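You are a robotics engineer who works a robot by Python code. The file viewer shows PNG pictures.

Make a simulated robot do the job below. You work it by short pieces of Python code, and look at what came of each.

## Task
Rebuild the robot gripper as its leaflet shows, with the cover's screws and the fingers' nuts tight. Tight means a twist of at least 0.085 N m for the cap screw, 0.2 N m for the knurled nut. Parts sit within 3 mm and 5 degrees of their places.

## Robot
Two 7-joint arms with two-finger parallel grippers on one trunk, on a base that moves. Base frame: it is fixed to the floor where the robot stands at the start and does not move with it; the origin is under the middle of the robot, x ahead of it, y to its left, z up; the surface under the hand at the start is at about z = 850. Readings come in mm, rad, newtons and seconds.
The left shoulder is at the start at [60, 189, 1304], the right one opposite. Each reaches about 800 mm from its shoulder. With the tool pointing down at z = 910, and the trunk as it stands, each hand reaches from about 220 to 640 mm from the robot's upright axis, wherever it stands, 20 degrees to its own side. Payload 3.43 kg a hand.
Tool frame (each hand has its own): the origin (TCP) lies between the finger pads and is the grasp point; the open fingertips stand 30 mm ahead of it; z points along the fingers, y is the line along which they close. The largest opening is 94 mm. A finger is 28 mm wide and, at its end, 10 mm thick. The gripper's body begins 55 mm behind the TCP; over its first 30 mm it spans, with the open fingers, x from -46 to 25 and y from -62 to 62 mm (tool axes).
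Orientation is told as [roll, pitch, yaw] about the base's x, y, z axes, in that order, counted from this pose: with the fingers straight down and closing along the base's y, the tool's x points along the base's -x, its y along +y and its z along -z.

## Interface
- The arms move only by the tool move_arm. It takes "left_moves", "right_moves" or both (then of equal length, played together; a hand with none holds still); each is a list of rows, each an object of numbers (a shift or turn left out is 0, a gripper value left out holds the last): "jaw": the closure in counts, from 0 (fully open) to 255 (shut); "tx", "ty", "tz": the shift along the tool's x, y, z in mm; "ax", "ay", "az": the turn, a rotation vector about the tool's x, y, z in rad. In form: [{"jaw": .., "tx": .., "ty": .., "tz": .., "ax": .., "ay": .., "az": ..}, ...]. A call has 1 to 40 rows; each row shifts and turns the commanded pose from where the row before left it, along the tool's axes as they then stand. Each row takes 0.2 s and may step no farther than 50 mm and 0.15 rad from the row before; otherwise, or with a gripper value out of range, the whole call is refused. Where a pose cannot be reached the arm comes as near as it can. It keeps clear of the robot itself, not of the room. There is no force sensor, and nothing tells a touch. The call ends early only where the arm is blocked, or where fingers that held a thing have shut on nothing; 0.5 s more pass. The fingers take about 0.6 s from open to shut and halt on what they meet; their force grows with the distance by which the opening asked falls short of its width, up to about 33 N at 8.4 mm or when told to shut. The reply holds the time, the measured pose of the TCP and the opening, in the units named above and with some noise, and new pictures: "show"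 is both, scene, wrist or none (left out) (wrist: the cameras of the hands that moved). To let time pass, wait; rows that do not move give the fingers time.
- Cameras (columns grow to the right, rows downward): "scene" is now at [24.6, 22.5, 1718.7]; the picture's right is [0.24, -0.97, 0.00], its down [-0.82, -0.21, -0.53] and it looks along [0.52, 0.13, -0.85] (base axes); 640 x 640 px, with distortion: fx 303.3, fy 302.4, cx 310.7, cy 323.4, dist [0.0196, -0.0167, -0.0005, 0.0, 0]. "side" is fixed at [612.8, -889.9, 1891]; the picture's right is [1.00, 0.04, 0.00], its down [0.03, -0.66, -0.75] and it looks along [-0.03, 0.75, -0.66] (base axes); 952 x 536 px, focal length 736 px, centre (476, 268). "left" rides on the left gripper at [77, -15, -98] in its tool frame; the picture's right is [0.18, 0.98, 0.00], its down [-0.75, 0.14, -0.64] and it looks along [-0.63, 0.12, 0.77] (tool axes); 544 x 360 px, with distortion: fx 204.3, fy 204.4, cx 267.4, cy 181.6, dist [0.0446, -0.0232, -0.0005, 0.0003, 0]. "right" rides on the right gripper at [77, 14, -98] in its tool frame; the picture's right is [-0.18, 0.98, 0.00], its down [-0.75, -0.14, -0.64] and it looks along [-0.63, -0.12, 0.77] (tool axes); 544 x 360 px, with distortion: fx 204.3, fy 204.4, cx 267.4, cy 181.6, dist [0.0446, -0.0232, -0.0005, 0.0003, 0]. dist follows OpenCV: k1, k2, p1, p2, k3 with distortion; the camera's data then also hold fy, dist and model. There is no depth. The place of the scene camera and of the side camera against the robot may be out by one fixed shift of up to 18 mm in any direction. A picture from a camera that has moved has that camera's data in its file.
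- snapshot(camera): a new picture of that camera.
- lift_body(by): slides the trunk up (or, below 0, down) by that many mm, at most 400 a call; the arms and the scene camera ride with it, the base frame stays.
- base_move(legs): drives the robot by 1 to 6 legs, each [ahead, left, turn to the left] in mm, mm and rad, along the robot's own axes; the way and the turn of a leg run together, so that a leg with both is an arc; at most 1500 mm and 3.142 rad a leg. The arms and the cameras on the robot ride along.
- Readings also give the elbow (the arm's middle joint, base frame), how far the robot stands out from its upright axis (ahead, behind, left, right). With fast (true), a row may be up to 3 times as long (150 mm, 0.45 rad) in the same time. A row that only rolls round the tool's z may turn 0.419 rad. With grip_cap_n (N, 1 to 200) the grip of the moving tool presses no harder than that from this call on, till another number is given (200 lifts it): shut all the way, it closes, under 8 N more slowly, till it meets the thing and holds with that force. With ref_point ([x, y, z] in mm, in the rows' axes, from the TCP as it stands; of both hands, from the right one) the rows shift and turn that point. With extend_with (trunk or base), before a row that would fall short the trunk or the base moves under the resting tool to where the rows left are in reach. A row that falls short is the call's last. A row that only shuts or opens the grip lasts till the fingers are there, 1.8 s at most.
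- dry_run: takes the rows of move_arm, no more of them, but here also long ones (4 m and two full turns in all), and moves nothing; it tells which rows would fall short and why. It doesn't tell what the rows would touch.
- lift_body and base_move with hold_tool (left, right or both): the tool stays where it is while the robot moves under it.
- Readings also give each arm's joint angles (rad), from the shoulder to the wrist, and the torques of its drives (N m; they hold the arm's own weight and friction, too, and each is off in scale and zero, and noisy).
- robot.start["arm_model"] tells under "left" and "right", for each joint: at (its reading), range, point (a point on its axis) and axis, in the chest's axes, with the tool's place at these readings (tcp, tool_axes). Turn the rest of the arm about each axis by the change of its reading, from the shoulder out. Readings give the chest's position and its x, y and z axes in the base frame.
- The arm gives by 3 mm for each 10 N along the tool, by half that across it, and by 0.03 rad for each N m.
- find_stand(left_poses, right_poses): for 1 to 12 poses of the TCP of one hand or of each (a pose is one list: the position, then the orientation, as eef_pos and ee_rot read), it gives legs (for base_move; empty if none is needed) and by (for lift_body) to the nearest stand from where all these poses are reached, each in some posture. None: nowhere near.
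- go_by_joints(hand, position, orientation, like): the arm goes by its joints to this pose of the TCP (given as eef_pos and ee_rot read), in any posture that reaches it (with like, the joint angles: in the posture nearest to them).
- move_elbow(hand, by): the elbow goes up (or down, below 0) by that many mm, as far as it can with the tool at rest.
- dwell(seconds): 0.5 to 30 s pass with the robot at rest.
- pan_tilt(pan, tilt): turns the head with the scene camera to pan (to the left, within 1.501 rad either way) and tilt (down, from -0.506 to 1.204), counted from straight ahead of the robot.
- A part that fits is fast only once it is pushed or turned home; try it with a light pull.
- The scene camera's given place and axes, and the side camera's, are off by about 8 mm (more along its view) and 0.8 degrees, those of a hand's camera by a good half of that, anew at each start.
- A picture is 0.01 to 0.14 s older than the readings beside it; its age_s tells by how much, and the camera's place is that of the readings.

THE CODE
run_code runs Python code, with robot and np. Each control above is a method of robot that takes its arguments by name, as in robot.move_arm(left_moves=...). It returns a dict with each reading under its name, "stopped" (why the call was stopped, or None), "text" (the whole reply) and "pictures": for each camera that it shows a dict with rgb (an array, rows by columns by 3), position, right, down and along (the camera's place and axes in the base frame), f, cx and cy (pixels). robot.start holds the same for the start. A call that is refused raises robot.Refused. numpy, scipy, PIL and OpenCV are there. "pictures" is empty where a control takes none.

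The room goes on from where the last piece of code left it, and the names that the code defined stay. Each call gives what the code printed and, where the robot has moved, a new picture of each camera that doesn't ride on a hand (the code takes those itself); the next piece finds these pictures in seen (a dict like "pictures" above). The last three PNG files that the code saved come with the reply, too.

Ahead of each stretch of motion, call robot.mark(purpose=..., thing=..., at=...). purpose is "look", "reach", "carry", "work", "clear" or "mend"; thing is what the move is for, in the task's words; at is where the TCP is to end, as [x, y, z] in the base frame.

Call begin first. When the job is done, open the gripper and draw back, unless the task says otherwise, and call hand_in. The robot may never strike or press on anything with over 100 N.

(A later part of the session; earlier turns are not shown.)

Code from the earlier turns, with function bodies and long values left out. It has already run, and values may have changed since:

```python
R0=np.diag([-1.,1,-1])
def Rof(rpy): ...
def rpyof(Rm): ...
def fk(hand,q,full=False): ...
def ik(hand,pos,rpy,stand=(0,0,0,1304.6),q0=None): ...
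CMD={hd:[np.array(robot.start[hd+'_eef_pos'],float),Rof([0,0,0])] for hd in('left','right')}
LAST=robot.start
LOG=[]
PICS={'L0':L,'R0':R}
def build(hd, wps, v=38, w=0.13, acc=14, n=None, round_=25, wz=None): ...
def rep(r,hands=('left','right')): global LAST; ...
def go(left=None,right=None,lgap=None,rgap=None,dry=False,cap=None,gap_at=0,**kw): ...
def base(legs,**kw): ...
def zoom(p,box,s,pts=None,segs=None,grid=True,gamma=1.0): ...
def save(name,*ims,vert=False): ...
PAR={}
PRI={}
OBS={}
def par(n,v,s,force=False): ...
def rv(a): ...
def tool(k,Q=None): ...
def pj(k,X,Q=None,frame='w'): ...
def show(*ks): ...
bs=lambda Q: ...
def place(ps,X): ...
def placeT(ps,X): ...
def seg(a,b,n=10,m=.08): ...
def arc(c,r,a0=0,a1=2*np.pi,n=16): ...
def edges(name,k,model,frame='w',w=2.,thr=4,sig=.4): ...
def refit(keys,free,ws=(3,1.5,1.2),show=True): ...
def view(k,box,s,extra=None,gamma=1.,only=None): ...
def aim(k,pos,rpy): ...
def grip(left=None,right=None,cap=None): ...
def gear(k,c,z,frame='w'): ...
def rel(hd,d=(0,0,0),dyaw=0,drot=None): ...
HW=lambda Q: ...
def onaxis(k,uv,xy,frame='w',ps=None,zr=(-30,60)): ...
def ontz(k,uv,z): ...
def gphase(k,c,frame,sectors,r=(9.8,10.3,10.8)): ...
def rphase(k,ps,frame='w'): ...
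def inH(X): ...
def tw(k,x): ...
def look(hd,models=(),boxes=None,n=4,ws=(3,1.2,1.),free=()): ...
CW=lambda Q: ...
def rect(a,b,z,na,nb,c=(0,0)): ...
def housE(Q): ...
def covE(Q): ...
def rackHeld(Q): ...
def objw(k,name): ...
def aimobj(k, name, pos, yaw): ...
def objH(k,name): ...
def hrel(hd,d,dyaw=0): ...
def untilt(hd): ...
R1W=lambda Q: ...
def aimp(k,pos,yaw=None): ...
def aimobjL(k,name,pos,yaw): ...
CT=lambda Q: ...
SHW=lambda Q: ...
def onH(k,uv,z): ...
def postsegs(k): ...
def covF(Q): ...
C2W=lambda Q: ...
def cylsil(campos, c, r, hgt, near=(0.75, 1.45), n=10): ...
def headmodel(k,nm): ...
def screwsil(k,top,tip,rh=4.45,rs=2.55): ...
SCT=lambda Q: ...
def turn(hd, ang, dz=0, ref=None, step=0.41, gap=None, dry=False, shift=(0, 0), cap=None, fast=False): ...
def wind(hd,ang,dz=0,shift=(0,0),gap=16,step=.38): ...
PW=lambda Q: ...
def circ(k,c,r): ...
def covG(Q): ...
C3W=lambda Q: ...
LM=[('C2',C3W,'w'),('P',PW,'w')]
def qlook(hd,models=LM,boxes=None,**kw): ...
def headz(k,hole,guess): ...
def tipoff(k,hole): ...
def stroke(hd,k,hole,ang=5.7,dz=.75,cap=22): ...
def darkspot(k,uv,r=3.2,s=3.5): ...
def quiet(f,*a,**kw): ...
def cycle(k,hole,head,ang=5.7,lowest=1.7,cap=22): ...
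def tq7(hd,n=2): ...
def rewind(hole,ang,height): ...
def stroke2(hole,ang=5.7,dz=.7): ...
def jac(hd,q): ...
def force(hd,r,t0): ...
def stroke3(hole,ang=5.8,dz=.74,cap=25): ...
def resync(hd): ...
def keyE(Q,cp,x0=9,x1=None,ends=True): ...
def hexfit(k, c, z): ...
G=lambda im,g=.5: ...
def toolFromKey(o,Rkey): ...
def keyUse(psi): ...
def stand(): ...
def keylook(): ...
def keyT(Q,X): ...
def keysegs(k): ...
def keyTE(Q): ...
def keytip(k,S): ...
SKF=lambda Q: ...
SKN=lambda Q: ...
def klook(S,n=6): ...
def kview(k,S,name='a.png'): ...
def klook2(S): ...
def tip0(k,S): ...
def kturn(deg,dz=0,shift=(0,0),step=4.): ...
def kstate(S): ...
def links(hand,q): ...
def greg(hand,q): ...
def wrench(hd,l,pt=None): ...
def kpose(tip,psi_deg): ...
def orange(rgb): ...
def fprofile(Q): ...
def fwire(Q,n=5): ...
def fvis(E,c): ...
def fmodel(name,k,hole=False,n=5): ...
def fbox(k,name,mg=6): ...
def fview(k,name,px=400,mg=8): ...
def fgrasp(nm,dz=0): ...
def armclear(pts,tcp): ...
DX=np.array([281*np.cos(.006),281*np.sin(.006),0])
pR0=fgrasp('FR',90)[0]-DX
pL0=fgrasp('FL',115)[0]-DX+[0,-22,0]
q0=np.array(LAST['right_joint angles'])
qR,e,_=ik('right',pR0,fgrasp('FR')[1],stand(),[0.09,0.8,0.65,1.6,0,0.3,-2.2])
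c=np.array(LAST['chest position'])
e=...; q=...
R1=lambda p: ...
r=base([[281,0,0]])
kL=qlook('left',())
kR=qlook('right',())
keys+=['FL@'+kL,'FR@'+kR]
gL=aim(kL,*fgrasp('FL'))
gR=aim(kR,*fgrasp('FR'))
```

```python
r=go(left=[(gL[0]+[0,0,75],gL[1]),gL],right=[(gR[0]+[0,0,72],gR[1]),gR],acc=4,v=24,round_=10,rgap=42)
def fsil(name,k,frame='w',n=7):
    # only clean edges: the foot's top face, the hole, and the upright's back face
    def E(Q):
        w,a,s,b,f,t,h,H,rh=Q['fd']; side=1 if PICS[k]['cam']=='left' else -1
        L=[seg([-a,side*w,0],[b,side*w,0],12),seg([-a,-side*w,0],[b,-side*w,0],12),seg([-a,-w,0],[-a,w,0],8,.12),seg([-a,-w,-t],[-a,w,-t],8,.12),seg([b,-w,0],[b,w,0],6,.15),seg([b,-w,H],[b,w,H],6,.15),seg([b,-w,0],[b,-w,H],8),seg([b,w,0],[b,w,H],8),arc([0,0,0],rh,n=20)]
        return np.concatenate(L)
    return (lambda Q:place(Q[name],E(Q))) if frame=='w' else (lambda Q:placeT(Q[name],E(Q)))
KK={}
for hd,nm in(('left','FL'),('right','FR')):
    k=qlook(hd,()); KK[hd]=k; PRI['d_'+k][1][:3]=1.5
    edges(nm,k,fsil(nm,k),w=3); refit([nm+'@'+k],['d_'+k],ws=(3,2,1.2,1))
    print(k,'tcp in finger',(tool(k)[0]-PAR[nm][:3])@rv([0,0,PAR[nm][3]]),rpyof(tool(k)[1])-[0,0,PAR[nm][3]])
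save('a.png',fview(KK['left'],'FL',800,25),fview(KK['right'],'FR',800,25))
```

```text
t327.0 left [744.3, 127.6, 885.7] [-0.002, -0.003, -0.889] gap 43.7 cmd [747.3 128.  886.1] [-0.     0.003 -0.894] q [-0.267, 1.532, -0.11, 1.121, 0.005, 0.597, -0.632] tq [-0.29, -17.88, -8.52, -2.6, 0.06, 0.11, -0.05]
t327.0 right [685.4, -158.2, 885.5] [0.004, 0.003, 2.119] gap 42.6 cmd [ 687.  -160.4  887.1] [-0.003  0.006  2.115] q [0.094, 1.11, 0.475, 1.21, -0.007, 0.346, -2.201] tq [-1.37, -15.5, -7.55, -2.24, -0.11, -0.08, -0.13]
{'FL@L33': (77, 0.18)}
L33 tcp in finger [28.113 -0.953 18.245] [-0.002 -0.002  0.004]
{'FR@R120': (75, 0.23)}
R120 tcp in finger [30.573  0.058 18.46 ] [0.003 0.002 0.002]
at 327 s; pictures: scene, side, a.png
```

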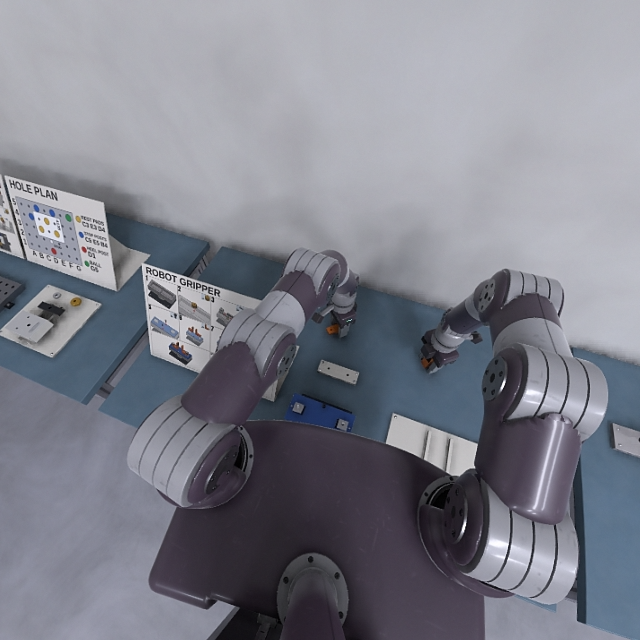

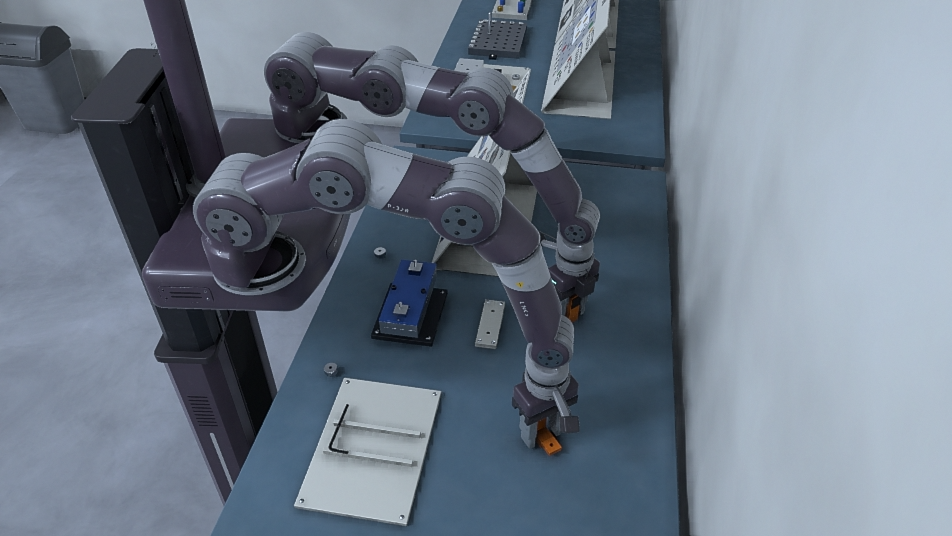

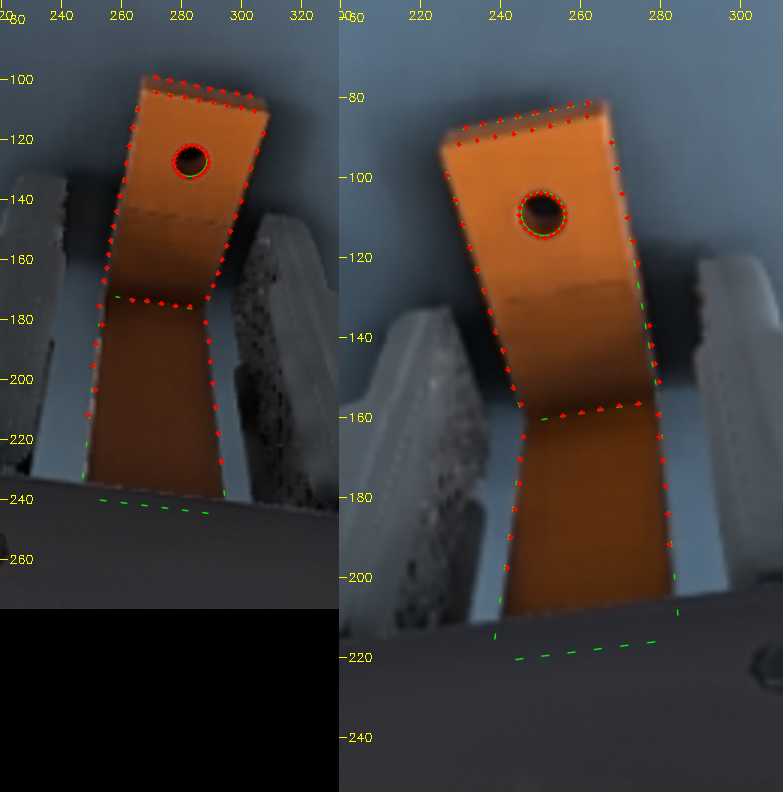

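```python
r=grip(left=0,right=0,cap=25)
def holdfit(hd,k,nm,nmT):
    t,Rt=tool(k); ps=PAR[nm]; o=(ps[:3]-t)@Rt; o=o@R0.T
    par(nmT,np.r_[o,ps[3]-rpyof(Rt)[2],0,0],[2,2,2,.03,.02,.02],force=True)
for hd,nm,nT in(('left','FL','fLT'),('right','FR','fRT')):
    holdfit(hd,KK[hd],nm,nT); print(PAR[nT])
    k=qlook(hd,()); KK[hd+'g']=k
    edges(nT,k,fsil(nT,k,'t'),frame='t',w=3); refit([nT+'@'+k],[nT],ws=(3,2,1.2,1)); show(nT)
save('a.png',view(KK['leftg'],(220,80,330,250),5),view(KK['rightg'],(200,60,310,230),5))
```

```text
t328.2 left [744.2, 128.0, 885.6] [-0.003, 0.001, -0.89] gap 27.6 cmd [747.3 128.  886.1] [-0.     0.003 -0.894] q [-0.267, 1.536, -0.112, 1.115, 0.003, 0.602, -0.632] tq [0.14, -17.43, -8.57, -2.96, -0.01, 0.21, -0.07]
t328.2 right [686.0, -157.9, 885.6] [0.003, 0.0, 2.119] gap 27.5 cmd [ 687.  -160.4  887.1] [-0.003  0.006  2.115] q [0.093, 1.11, 0.473, 1.208, -0.003, 0.353, -2.203] tq [-1.27, -15.77, -7.79, -2.05, -0.08, -0.24, -0.21]
[-28.151   1.093 -18.178  -0.004   0.      0.   ]
{'fLT@L34': (70, 0.29)}
fLT [-27.8872   0.6511 -17.6362   0.0055  -0.0257   0.0051] sd [0.206 0.102 0.518 0.005 0.006 0.008]
[-30.541  -0.069 -18.513  -0.002   0.      0.   ]
{'fRT@R121': (69, 0.16)}
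fRT [-31.4106   0.0354 -18.101    0.0132   0.0148   0.0187] sd [0.133 0.087 0.455 0.004 0.007 0.008]
at 328 s; pictures: scene, side, a.png
```

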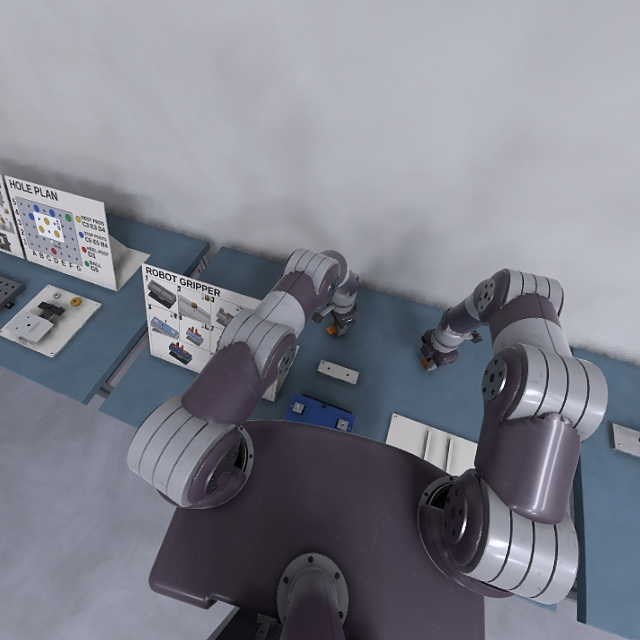

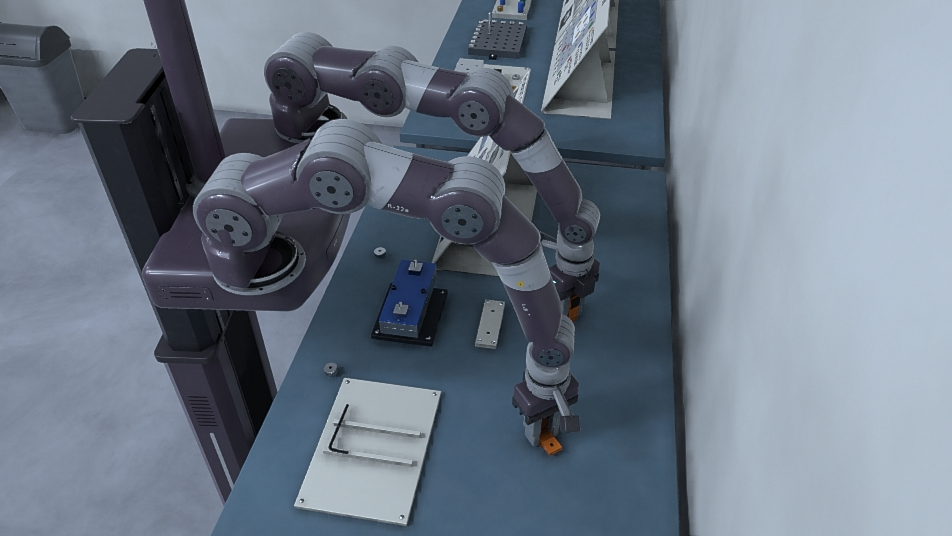

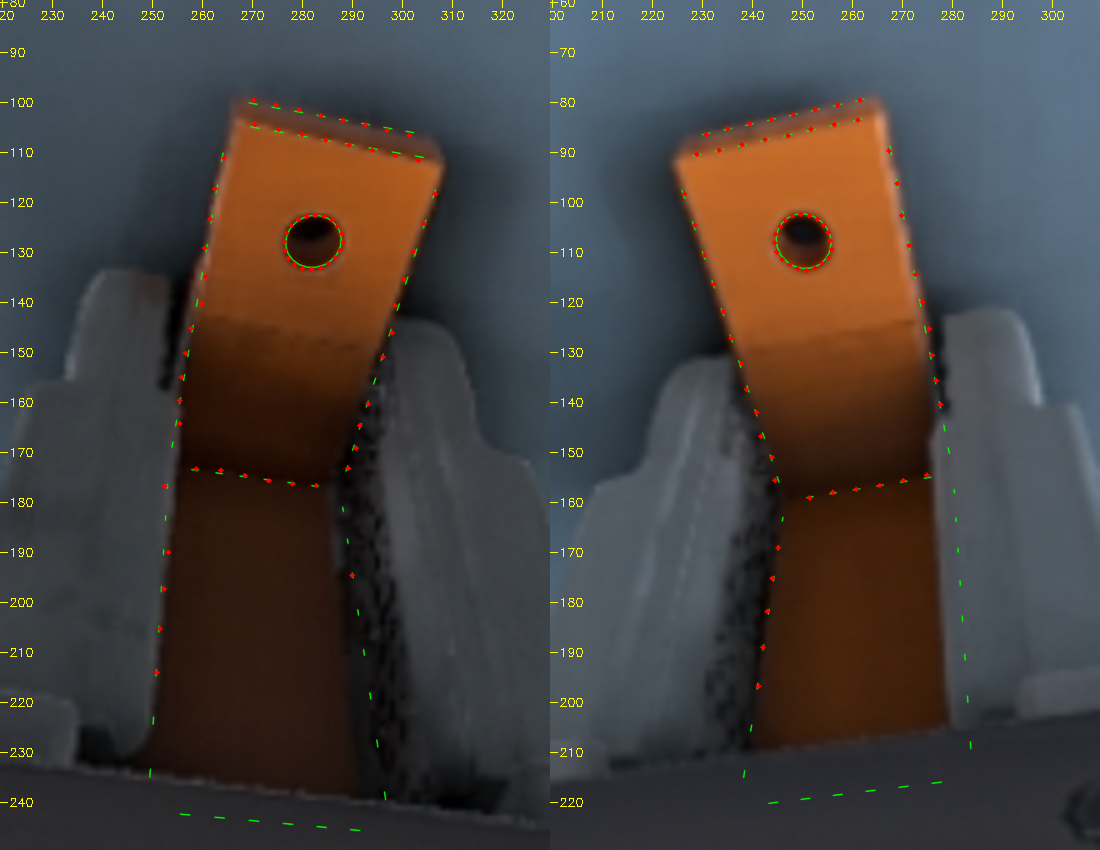

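```python
s=robot.snapshot(camera='right'); print({k:v for k,v in s.items() if k not in('pictures',)})
print([(l['t'],l['left_finger_gap'],l['right_finger_gap']) for i,l in enumerate(LOG) if i and (abs(l['left_finger_gap']-LOG[i-1]['left_finger_gap'])>2 or abs(l['right_finger_gap']-LOG[i-1]['right_finger_gap'])>2)][:24])
k=KK['rightg']
sg=[pj(k,[[14,y,30],[14,y,12]],frame='t') for y in(-12,12,-13.75,13.75,22,23.75)]
k2=KK['right']; sg2=[pj(k2,[[14,y,30],[14,y,12]],frame='t') for y in(-21.3,21.3,31.3)]
save('a.png',zoom(PICS[k],(205,100,315,215),7,segs=sg,gamma=.6),zoom(PICS[k2],(205,100,315,215),7,segs=sg2,gamma=.6))
```

```text
{'stopped': None, 'text': 'taken', 'taken': ''}
[(10.4, 46.4, 44.5), (14.8, 23.7, 19.2), (29.3, 23.7, 30.7), (34.6, 23.7, 94.0), (42.6, 43.5, 94.0), (51.1, 23.8, 94.0), (63.9, 43.8, 94.0), (70.3, 43.7, 83.7), (71.3, 43.7, 71.8), (83.3, 43.7, 85.7), (86.5, 43.7, 23.9), (89.2, 43.7, 8.9), (105.2, 43.7, 17.6), (105.9, 43.7, 8.9), (113.8, 43.7, 18.3), (114.8, 43.7, 8.4), (122.7, 43.7, 18.5), (123.5, 43.7, 8.9), (131.4, 43.7, 17.7), (132.4, 43.7, 9.0), (140.2, 43.7, 18.1), (140.8, 43.7, 8.6), (149.0, 43.7, 17.6), (149.5, 43.7, 8.5)]
at 328 s; pictures: a.png
```

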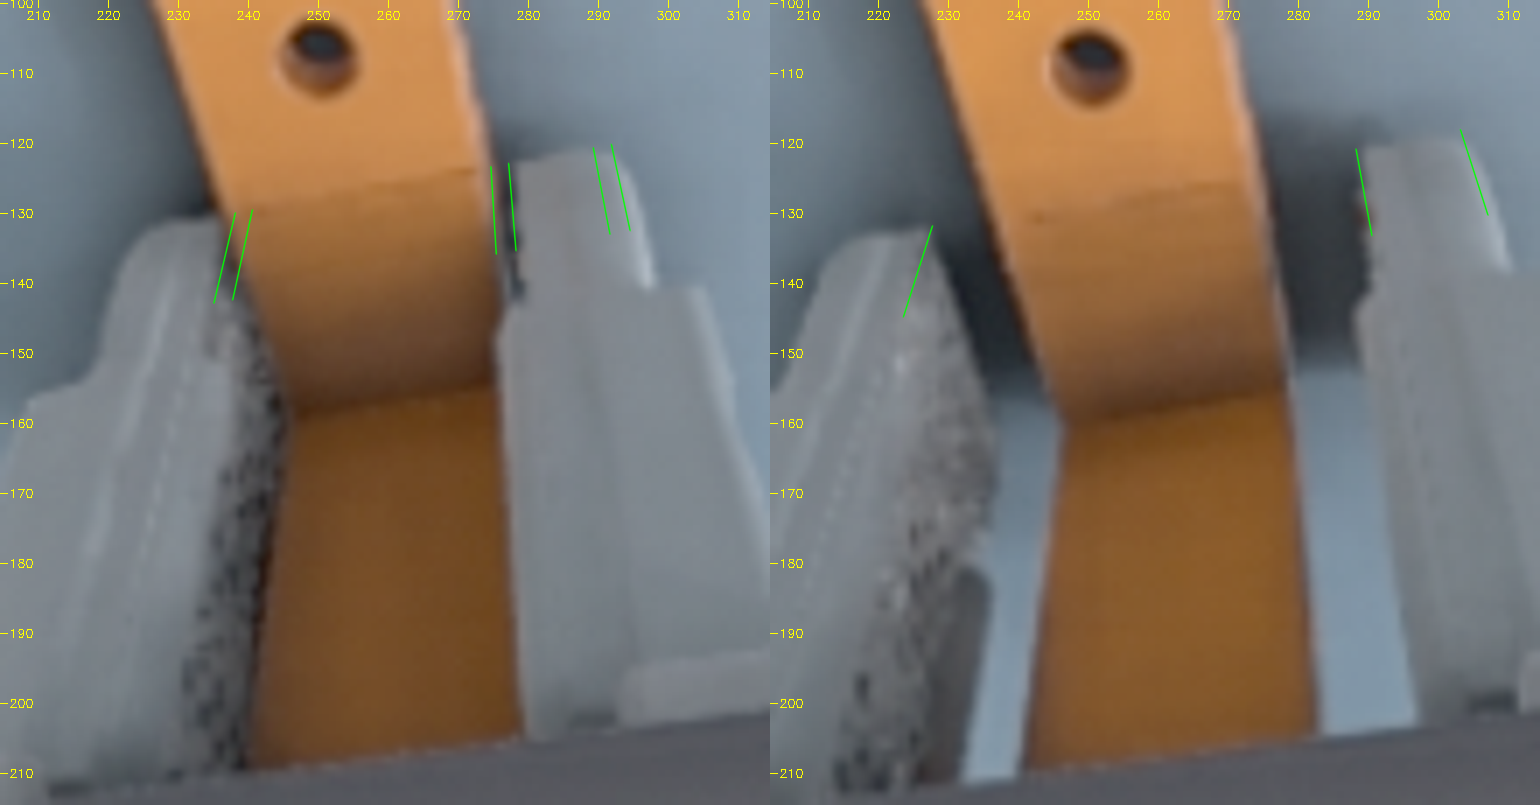

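```python
hyaw=PAR['H'][3]
print(PAR['pL'],PAR['pR'],[ (k,PAR[k]) for k in PAR if k in('pd','P','post','sd','stud')])
robot.mark(purpose='carry',thing='the two fingers of the gripper to their studs',at=[440.1,150.3,953.0])
r=go(left=[rel('left',(0,0,40)),rel('left',(-3,-20,118))],right=[rel('right',(0,0,110))],acc=9,v=34); assert not r['stopped']
for hd,nT in(('left','fLT'),('right','fRT')):
    k=qlook(hd,()); KK[hd+'g']=k
    edges(nT,k,fsil(nT,k,'t'),frame='t',w=3)
    for key in [x for x in OBS if x.startswith(nT+'@') and x!=nT+'@'+k]: OBS.pop(key)
    refit([nT+'@'+k],[nT],ws=(3,2,1.2,1)); show(nT)
save('a.png',view(KK['leftg'],(220,80,330,250),5),view(KK['rightg'],(200,60,310,230),5))
```

```text
[59.529 -0.059 13.816 -0.002] [-60.04   -0.164  13.833  -0.003] [('sd', array([4.603, 5.217]))]
t330.1 left [742.8, 108.9, 1005.3] [-0.001, 0.001, -0.89] gap 27.5 cmd [ 744.3  108.  1004.1] [-0.     0.003 -0.894] q [-0.305, 1.211, -0.11, 1.347, 0.0, 0.691, -0.59] tq [0.15, -18.21, -9.11, -3.24, 0.11, 0.18, -0.12]
t330.1 right [686.2, -157.5, 998.3] [0.001, 0.0, 2.119] gap 27.5 cmd [ 687.  -160.4  997.1] [-0.003  0.006  2.115] q [0.093, 0.78, 0.469, 1.428, -0.002, 0.461, -2.204] tq [-1.11, -14.97, -8.81, -2.98, -0.16, -0.09, -0.11]
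{'fLT@L35': (71, 0.36)}
fLT [-27.7486   0.6236 -18.1764  -0.0064  -0.0298   0.002 ] sd [0.199 0.102 0.516 0.004 0.005 0.008]
{'fRT@R122': (68, 0.2)}
fRT [-31.2653   0.0519 -18.6793   0.0063   0.0053   0.0115] sd [0.136 0.085 0.462 0.004 0.008 0.008]
at 330 s; pictures: scene, side, a.png
```

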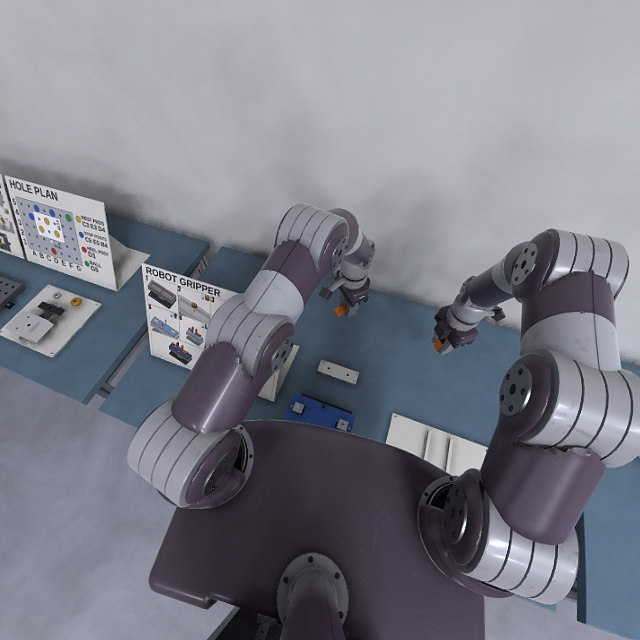

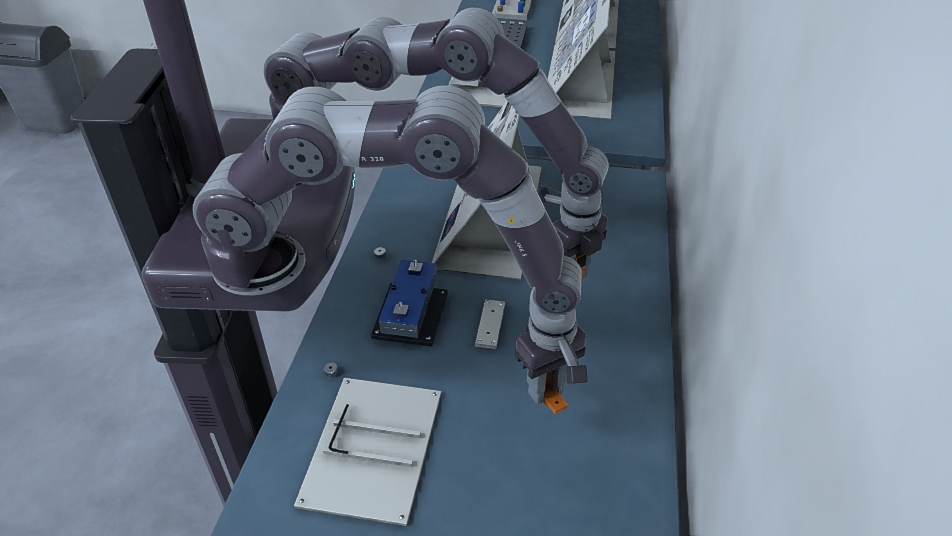

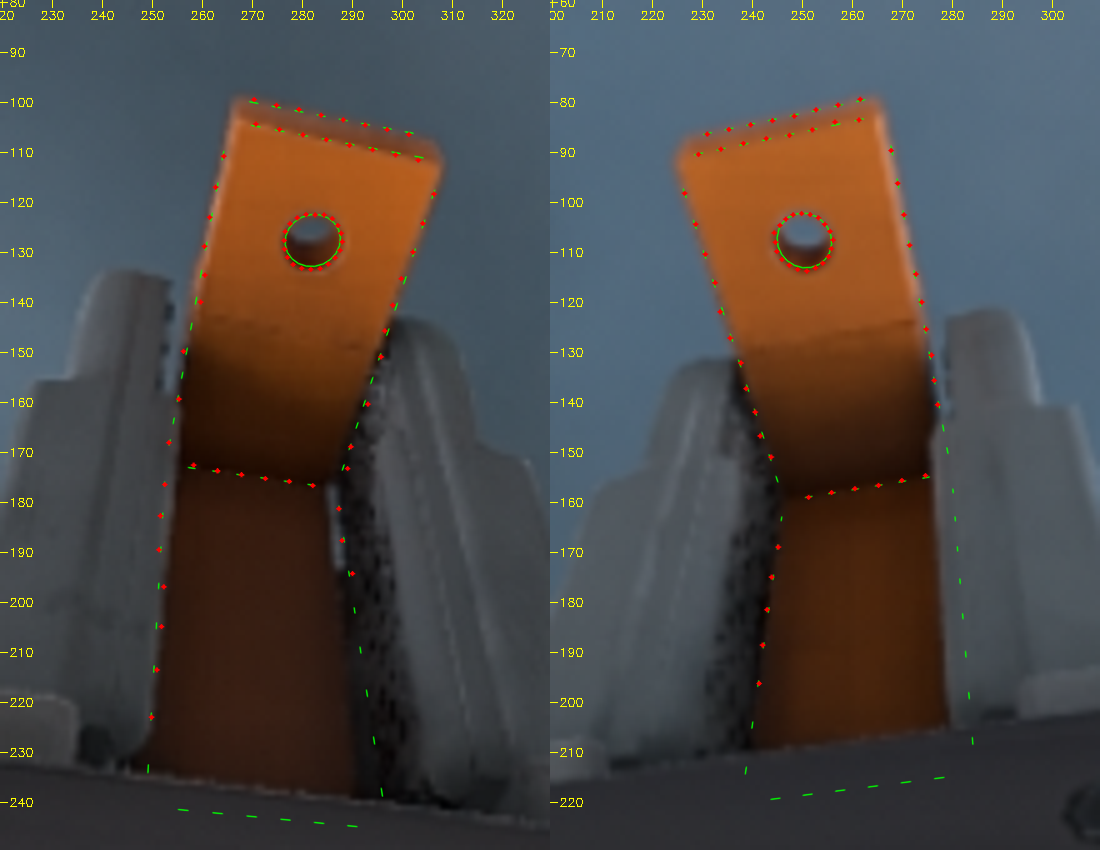

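```python
Rk={hd:CMD[hd][1].copy() for hd in CMD}; dk={hd:CMD[hd][0]-np.array(LAST[hd+'_eef_pos']) for hd in CMD}
r=base([[-281,0,0]]); assert not r['stopped']
for hd in CMD: CMD[hd]=[np.array(LAST[hd+'_eef_pos'])+dk[hd],Rk[hd]]
def ftop(name,hd):
    def E(Q):
        w,a,s,b,f,t,h,H,rh=Q['fd']; side=1 if hd=='left' else -1
        return np.concatenate([seg([-a,side*w,0],[b-14,side*w,0],12),seg([-a,-side*w,0],[b-14,-side*w,0],12),seg([-a,-w,0],[-a,w,0],8,.12),seg([-a,-w,-t],[-a,w,-t],8,.12),seg([b,-w,0],[b,w,0],6,.15),arc([0,0,0],rh,n=24)])
    return lambda Q:placeT(Q[name],E(Q))
par('fLT',[-28,.3,-18.3,0,0,0],[1,1,.4,.01,.004,.01],force=True); par('fRT',[-31,0,-18.6,0,0,.005],[1,1,.4,.01,.004,.01],force=True)
def fboxes(nT):
    w,a,s,b,f,t,h,H,_=PAR['fd']; out=[]
    for lo,hi in[([-a,-w,-t],[f,w,0]),([s,-w,-h],[f,w,0]),([b,-w,-h],[f+2,w,H])]:
        X=placeT(PAR[nT],[lo,hi]); out.append((list(X.min(0)-1.5),list(X.max(0)+1.5)))
    return out
def flook(hd):
    nT='fLT' if hd=='left' else 'fRT'; post=PAR['pL' if hd=='left' else 'pR']
    k=qlook(hd,LM,fboxes(nT),n=6,ws=(3,2,1.2,1))
    for key in [x for x in OBS if x.startswith(nT+'@')]: OBS.pop(key)
    edges(nT,k,ftop(nT,hd),frame='t',w=2); refit([nT+'@'+k],[nT],ws=(2,1.2,1),show=False)
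    o,A=objw(k,nT); bot=inH(o-A[:,2]*7.7)-post[:3]; y=(np.arctan2(A[1,0],A[0,0])-hyaw+np.pi/2)%np.pi-np.pi/2
    print(k,nT,PAR[nT],'\n  hole bottom vs post top',bot,'yaw',round(y,4),'up',A[:,2],'F',wrench(hd,LAST)[0][:3],'tq',LAST[hd+'_joint torques'],'d',PAR['d_'+k][:3]); return k
k=flook('left')
SL=place(PAR['H'],PAR['pL'][:3]); SR=place(PAR['H'],PAR['pR'][:3])
g=aimobj(k,'fLT',SL+[0,0,15.8+7.7+5],hyaw-np.pi); print(g[0],rpyof(g[1]))
r=go(left=[(g[0]+[0,0,12],g[1]),g],acc=9,round_=8)
k=flook('left')
save('a.png',view(k,(150,20,420,240),5))
```

```text
base [-88.3  66.6  -0. ] [-81.9, 67.2, 1300.8] [[1.0, -0.0019, -0.0048], [0.0019, 1.0, 0.0007], [0.0048, -0.0007, 1.0]]
t332.2 left [460.1, 102.9, 1003.2] [-0.004, 0.005, -0.899] gap 27.5 cmd [ 456.4  107.7 1004.1] [-0.     0.003 -0.895] q [-0.305, 1.215, -0.112, 1.342, 0.002, 0.696, -0.592] tq [-0.78, -18.4, -8.87, -3.17, 0.05, 0.19, 0.0]
t332.2 right [401.6, -161.9, 997.0] [0.002, -0.002, 2.113] gap 27.5 cmd [ 398.9 -160.7  997.1] [-0.003  0.006  2.114] q [0.093, 0.785, 0.468, 1.422, -0.002, 0.464, -2.204] tq [-1.03, -15.17, -8.59, -2.69, -0.13, 0.0, -0.2]
L36 fLT [-27.688   0.484 -18.236  -0.018   0.      0.004] 
  hole bottom vs post top [-53.17   -7.162  50.27 ] yaw 0.7835 up [ 0.008 -0.003  1.   ] F [-1.03  -0.064  0.843] tq [-0.78, -18.4, -8.87, -3.17, 0.05, 0.19, 0.0] d [ 0.175 -0.064 -0.402]
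[440.853 150.164 972.509] [-0.     0.003 -1.678]
t334.6 left [437.2, 151.0, 974.6] [-0.001, 0.001, -1.679] gap 27.5 cmd [440.9 150.2 972.5] [-0.     0.003 -1.678] q [-0.222, 1.173, -0.024, 1.459, 0.0, 0.536, -1.456] tq [0.0, -17.71, -8.12, -2.23, 0.04, 0.02, -0.04]
L37 fLT [-27.604   0.628 -18.209  -0.013  -0.      0.007] 
  hole bottom vs post top [-0.65   1.73  20.878] yaw 0.008 up [ 0.001 -0.006  1.   ] F [-0.774  0.733  0.057] tq [0.0, -17.71, -8.12, -2.23, 0.04, 0.02, -0.04] d [-0.17  -0.265 -0.976]
at 335 s; pictures: scene, side, a.png
```

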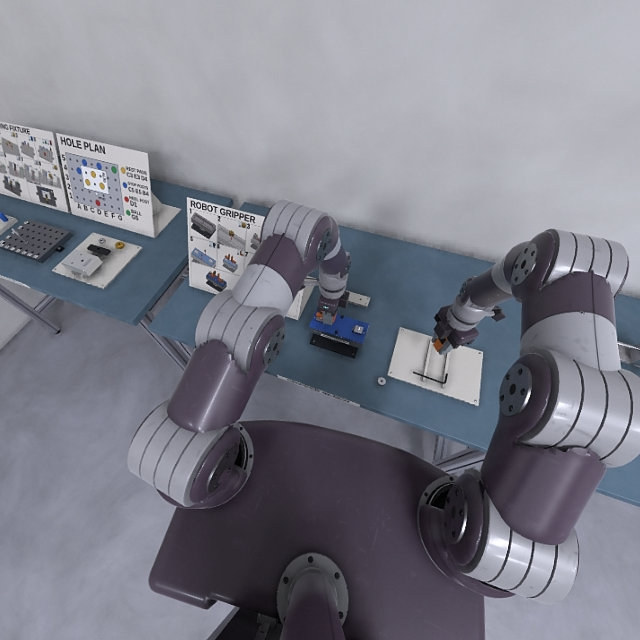

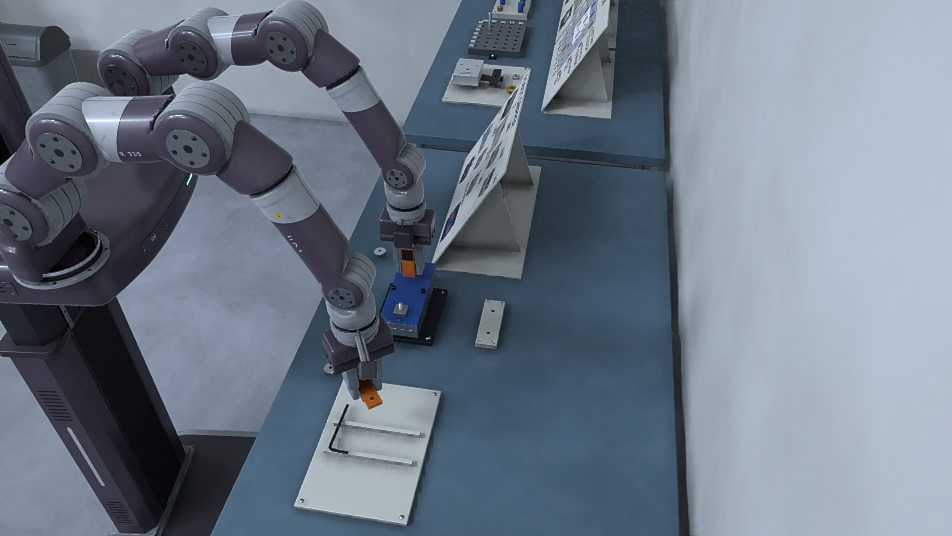

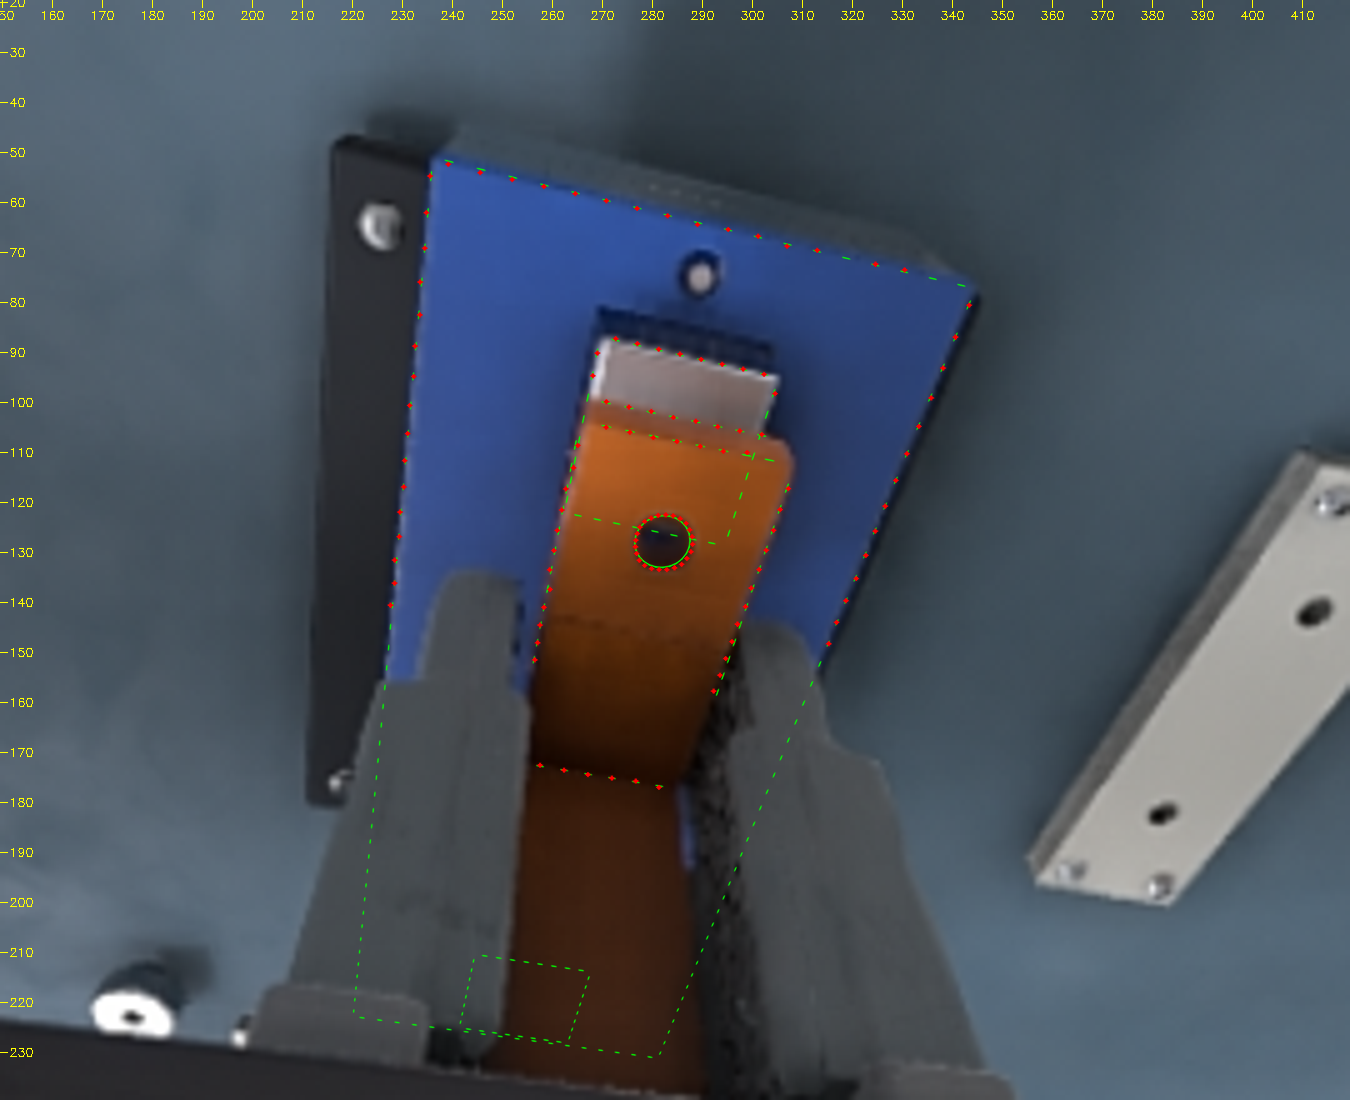

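```python
g=aimobj(k,'fLT',SL+[0,0,16.6+7.7],hyaw-np.pi-.005)
r=quiet(go,left=[g],n=3)
k=flook('left')
save('a.png',view(k,(220,40,360,180),7))
```

```text
L38 fLT [-27.591   0.595 -18.199  -0.013   0.      0.008] 
  hole bottom vs post top [ 0.014  0.704 17.467] yaw -0.0094 up [-0.006 -0.011  1.   ] F [ 1.219  0.499 -1.213] tq [-0.42, -17.49, -8.09, -2.23, -0.01, 0.04, 0.0] d [-0.284 -0.597 -0.915]
at 335 s; pictures: scene, side, a.png
```

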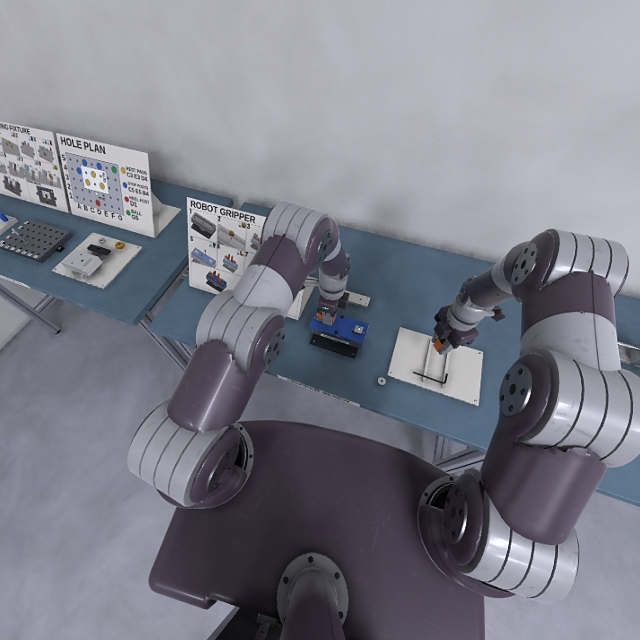

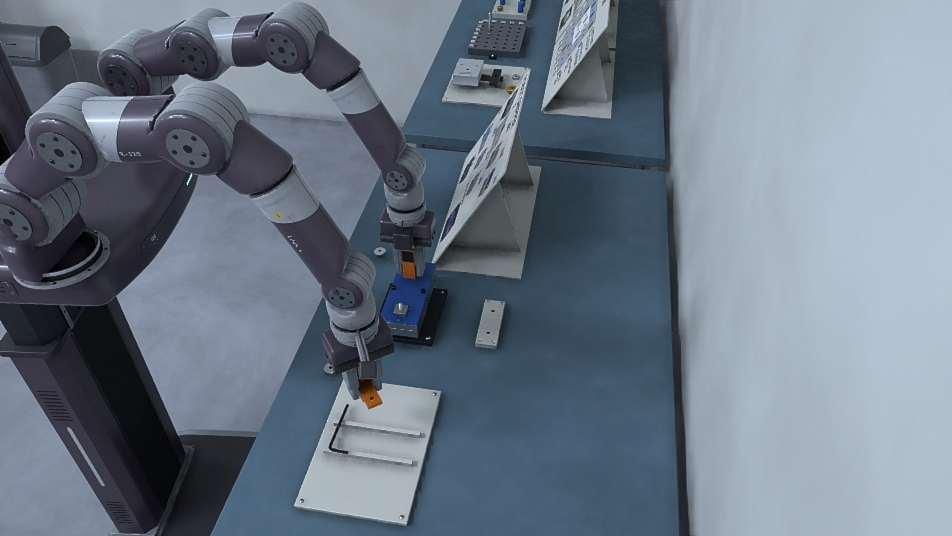

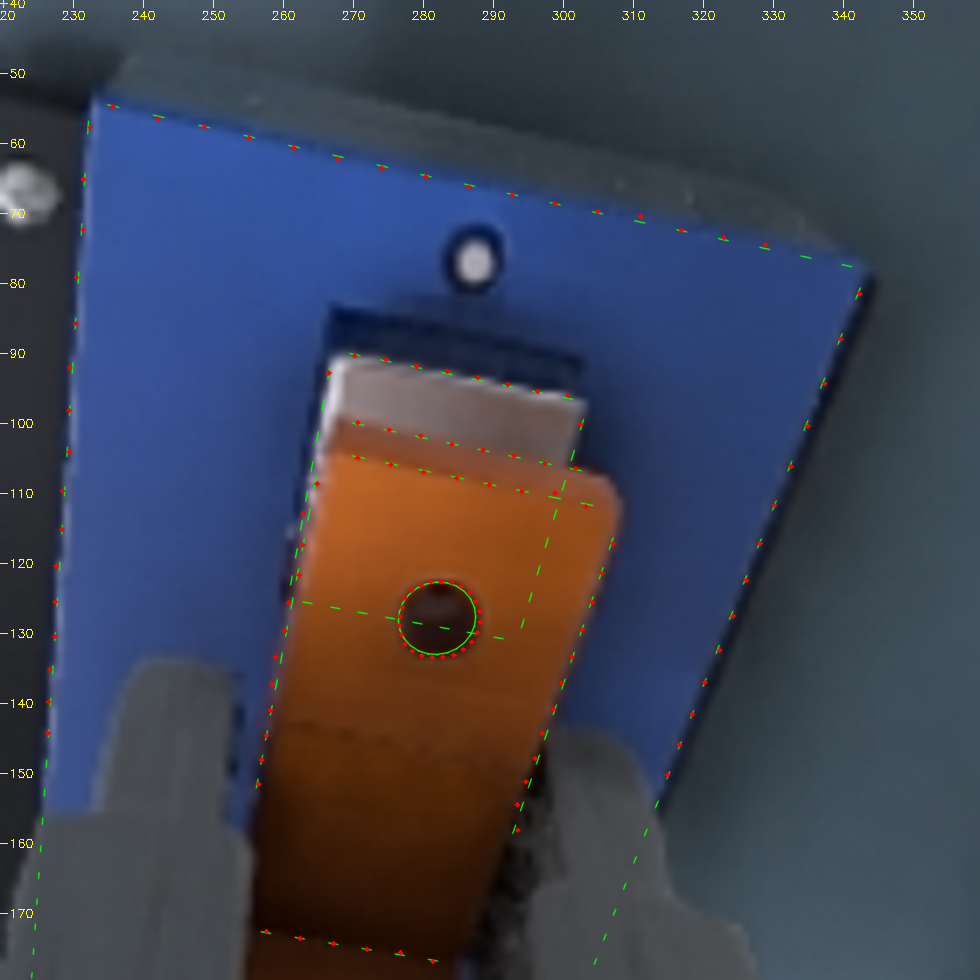

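```python
r=quiet(go,left=[hrel('left',(0,-.65,-1.)),hrel('left',(0,-.65,-3.))],n=3,round_=.3)
k=flook('left')
save('a.png',view(k,(220,40,360,180),7))
```

```text
L39 fLT [-27.661   0.54  -18.077  -0.009   0.      0.009] 
  hole bottom vs post top [ 0.163  0.483 14.538] yaw -0.005 up [-0.006 -0.012  1.   ] F [0.403 0.324 0.593] tq [-0.43, -17.14, -8.69, -2.76, 0.07, 0.13, -0.04] d [ 0.104 -0.244 -1.146]
at 336 s; pictures: scene, side, a.png
```

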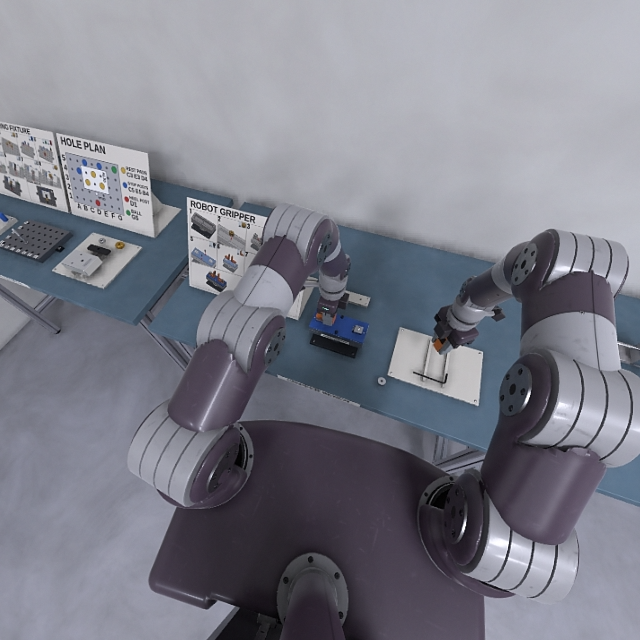

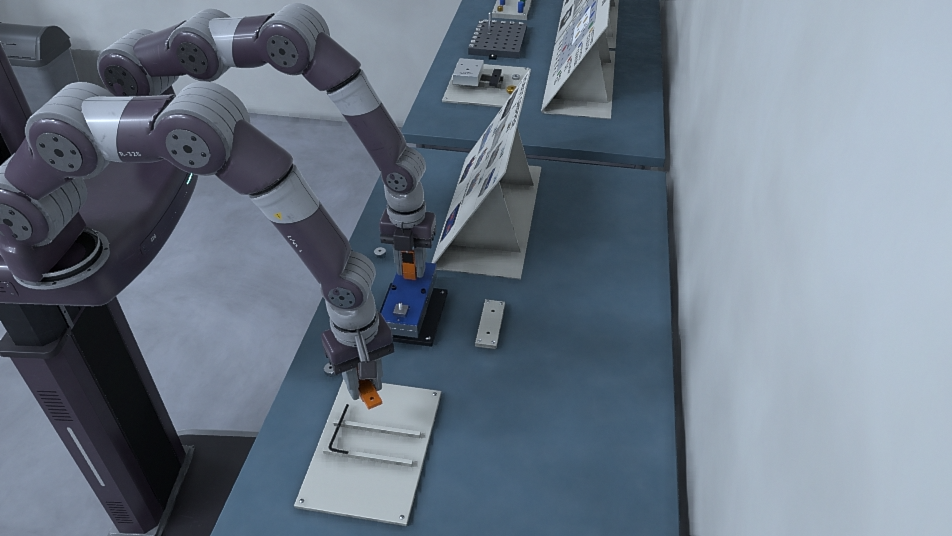

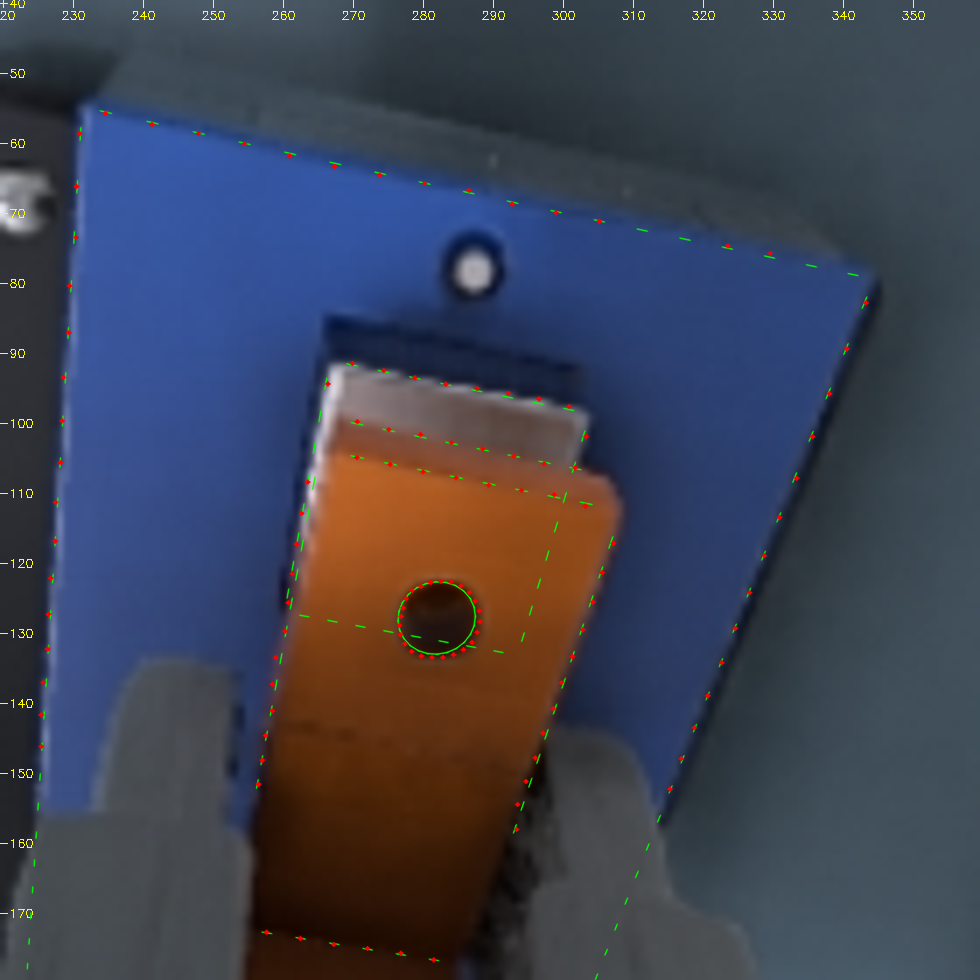

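```python
r=quiet(go,left=[hrel('left',(-.1,-.35,-.6)),hrel('left',(-.1,-.35,-3.))],n=3,round_=.3)
k=flook('left')
save('a.png',view(k,(220,40,360,180),7))
```

```text
L40 fLT [-27.643   0.553 -18.182  -0.012   0.      0.007] 
  hole bottom vs post top [ 0.183 -0.413 10.912] yaw -0.0062 up [-0.006 -0.01   1.   ] F [ 1.148  0.468 -1.047] tq [-0.3, -17.56, -8.08, -2.33, 0.02, 0.07, -0.02] d [ 0.156 -0.357 -0.456]
at 337 s; pictures: scene, side, a.png
```

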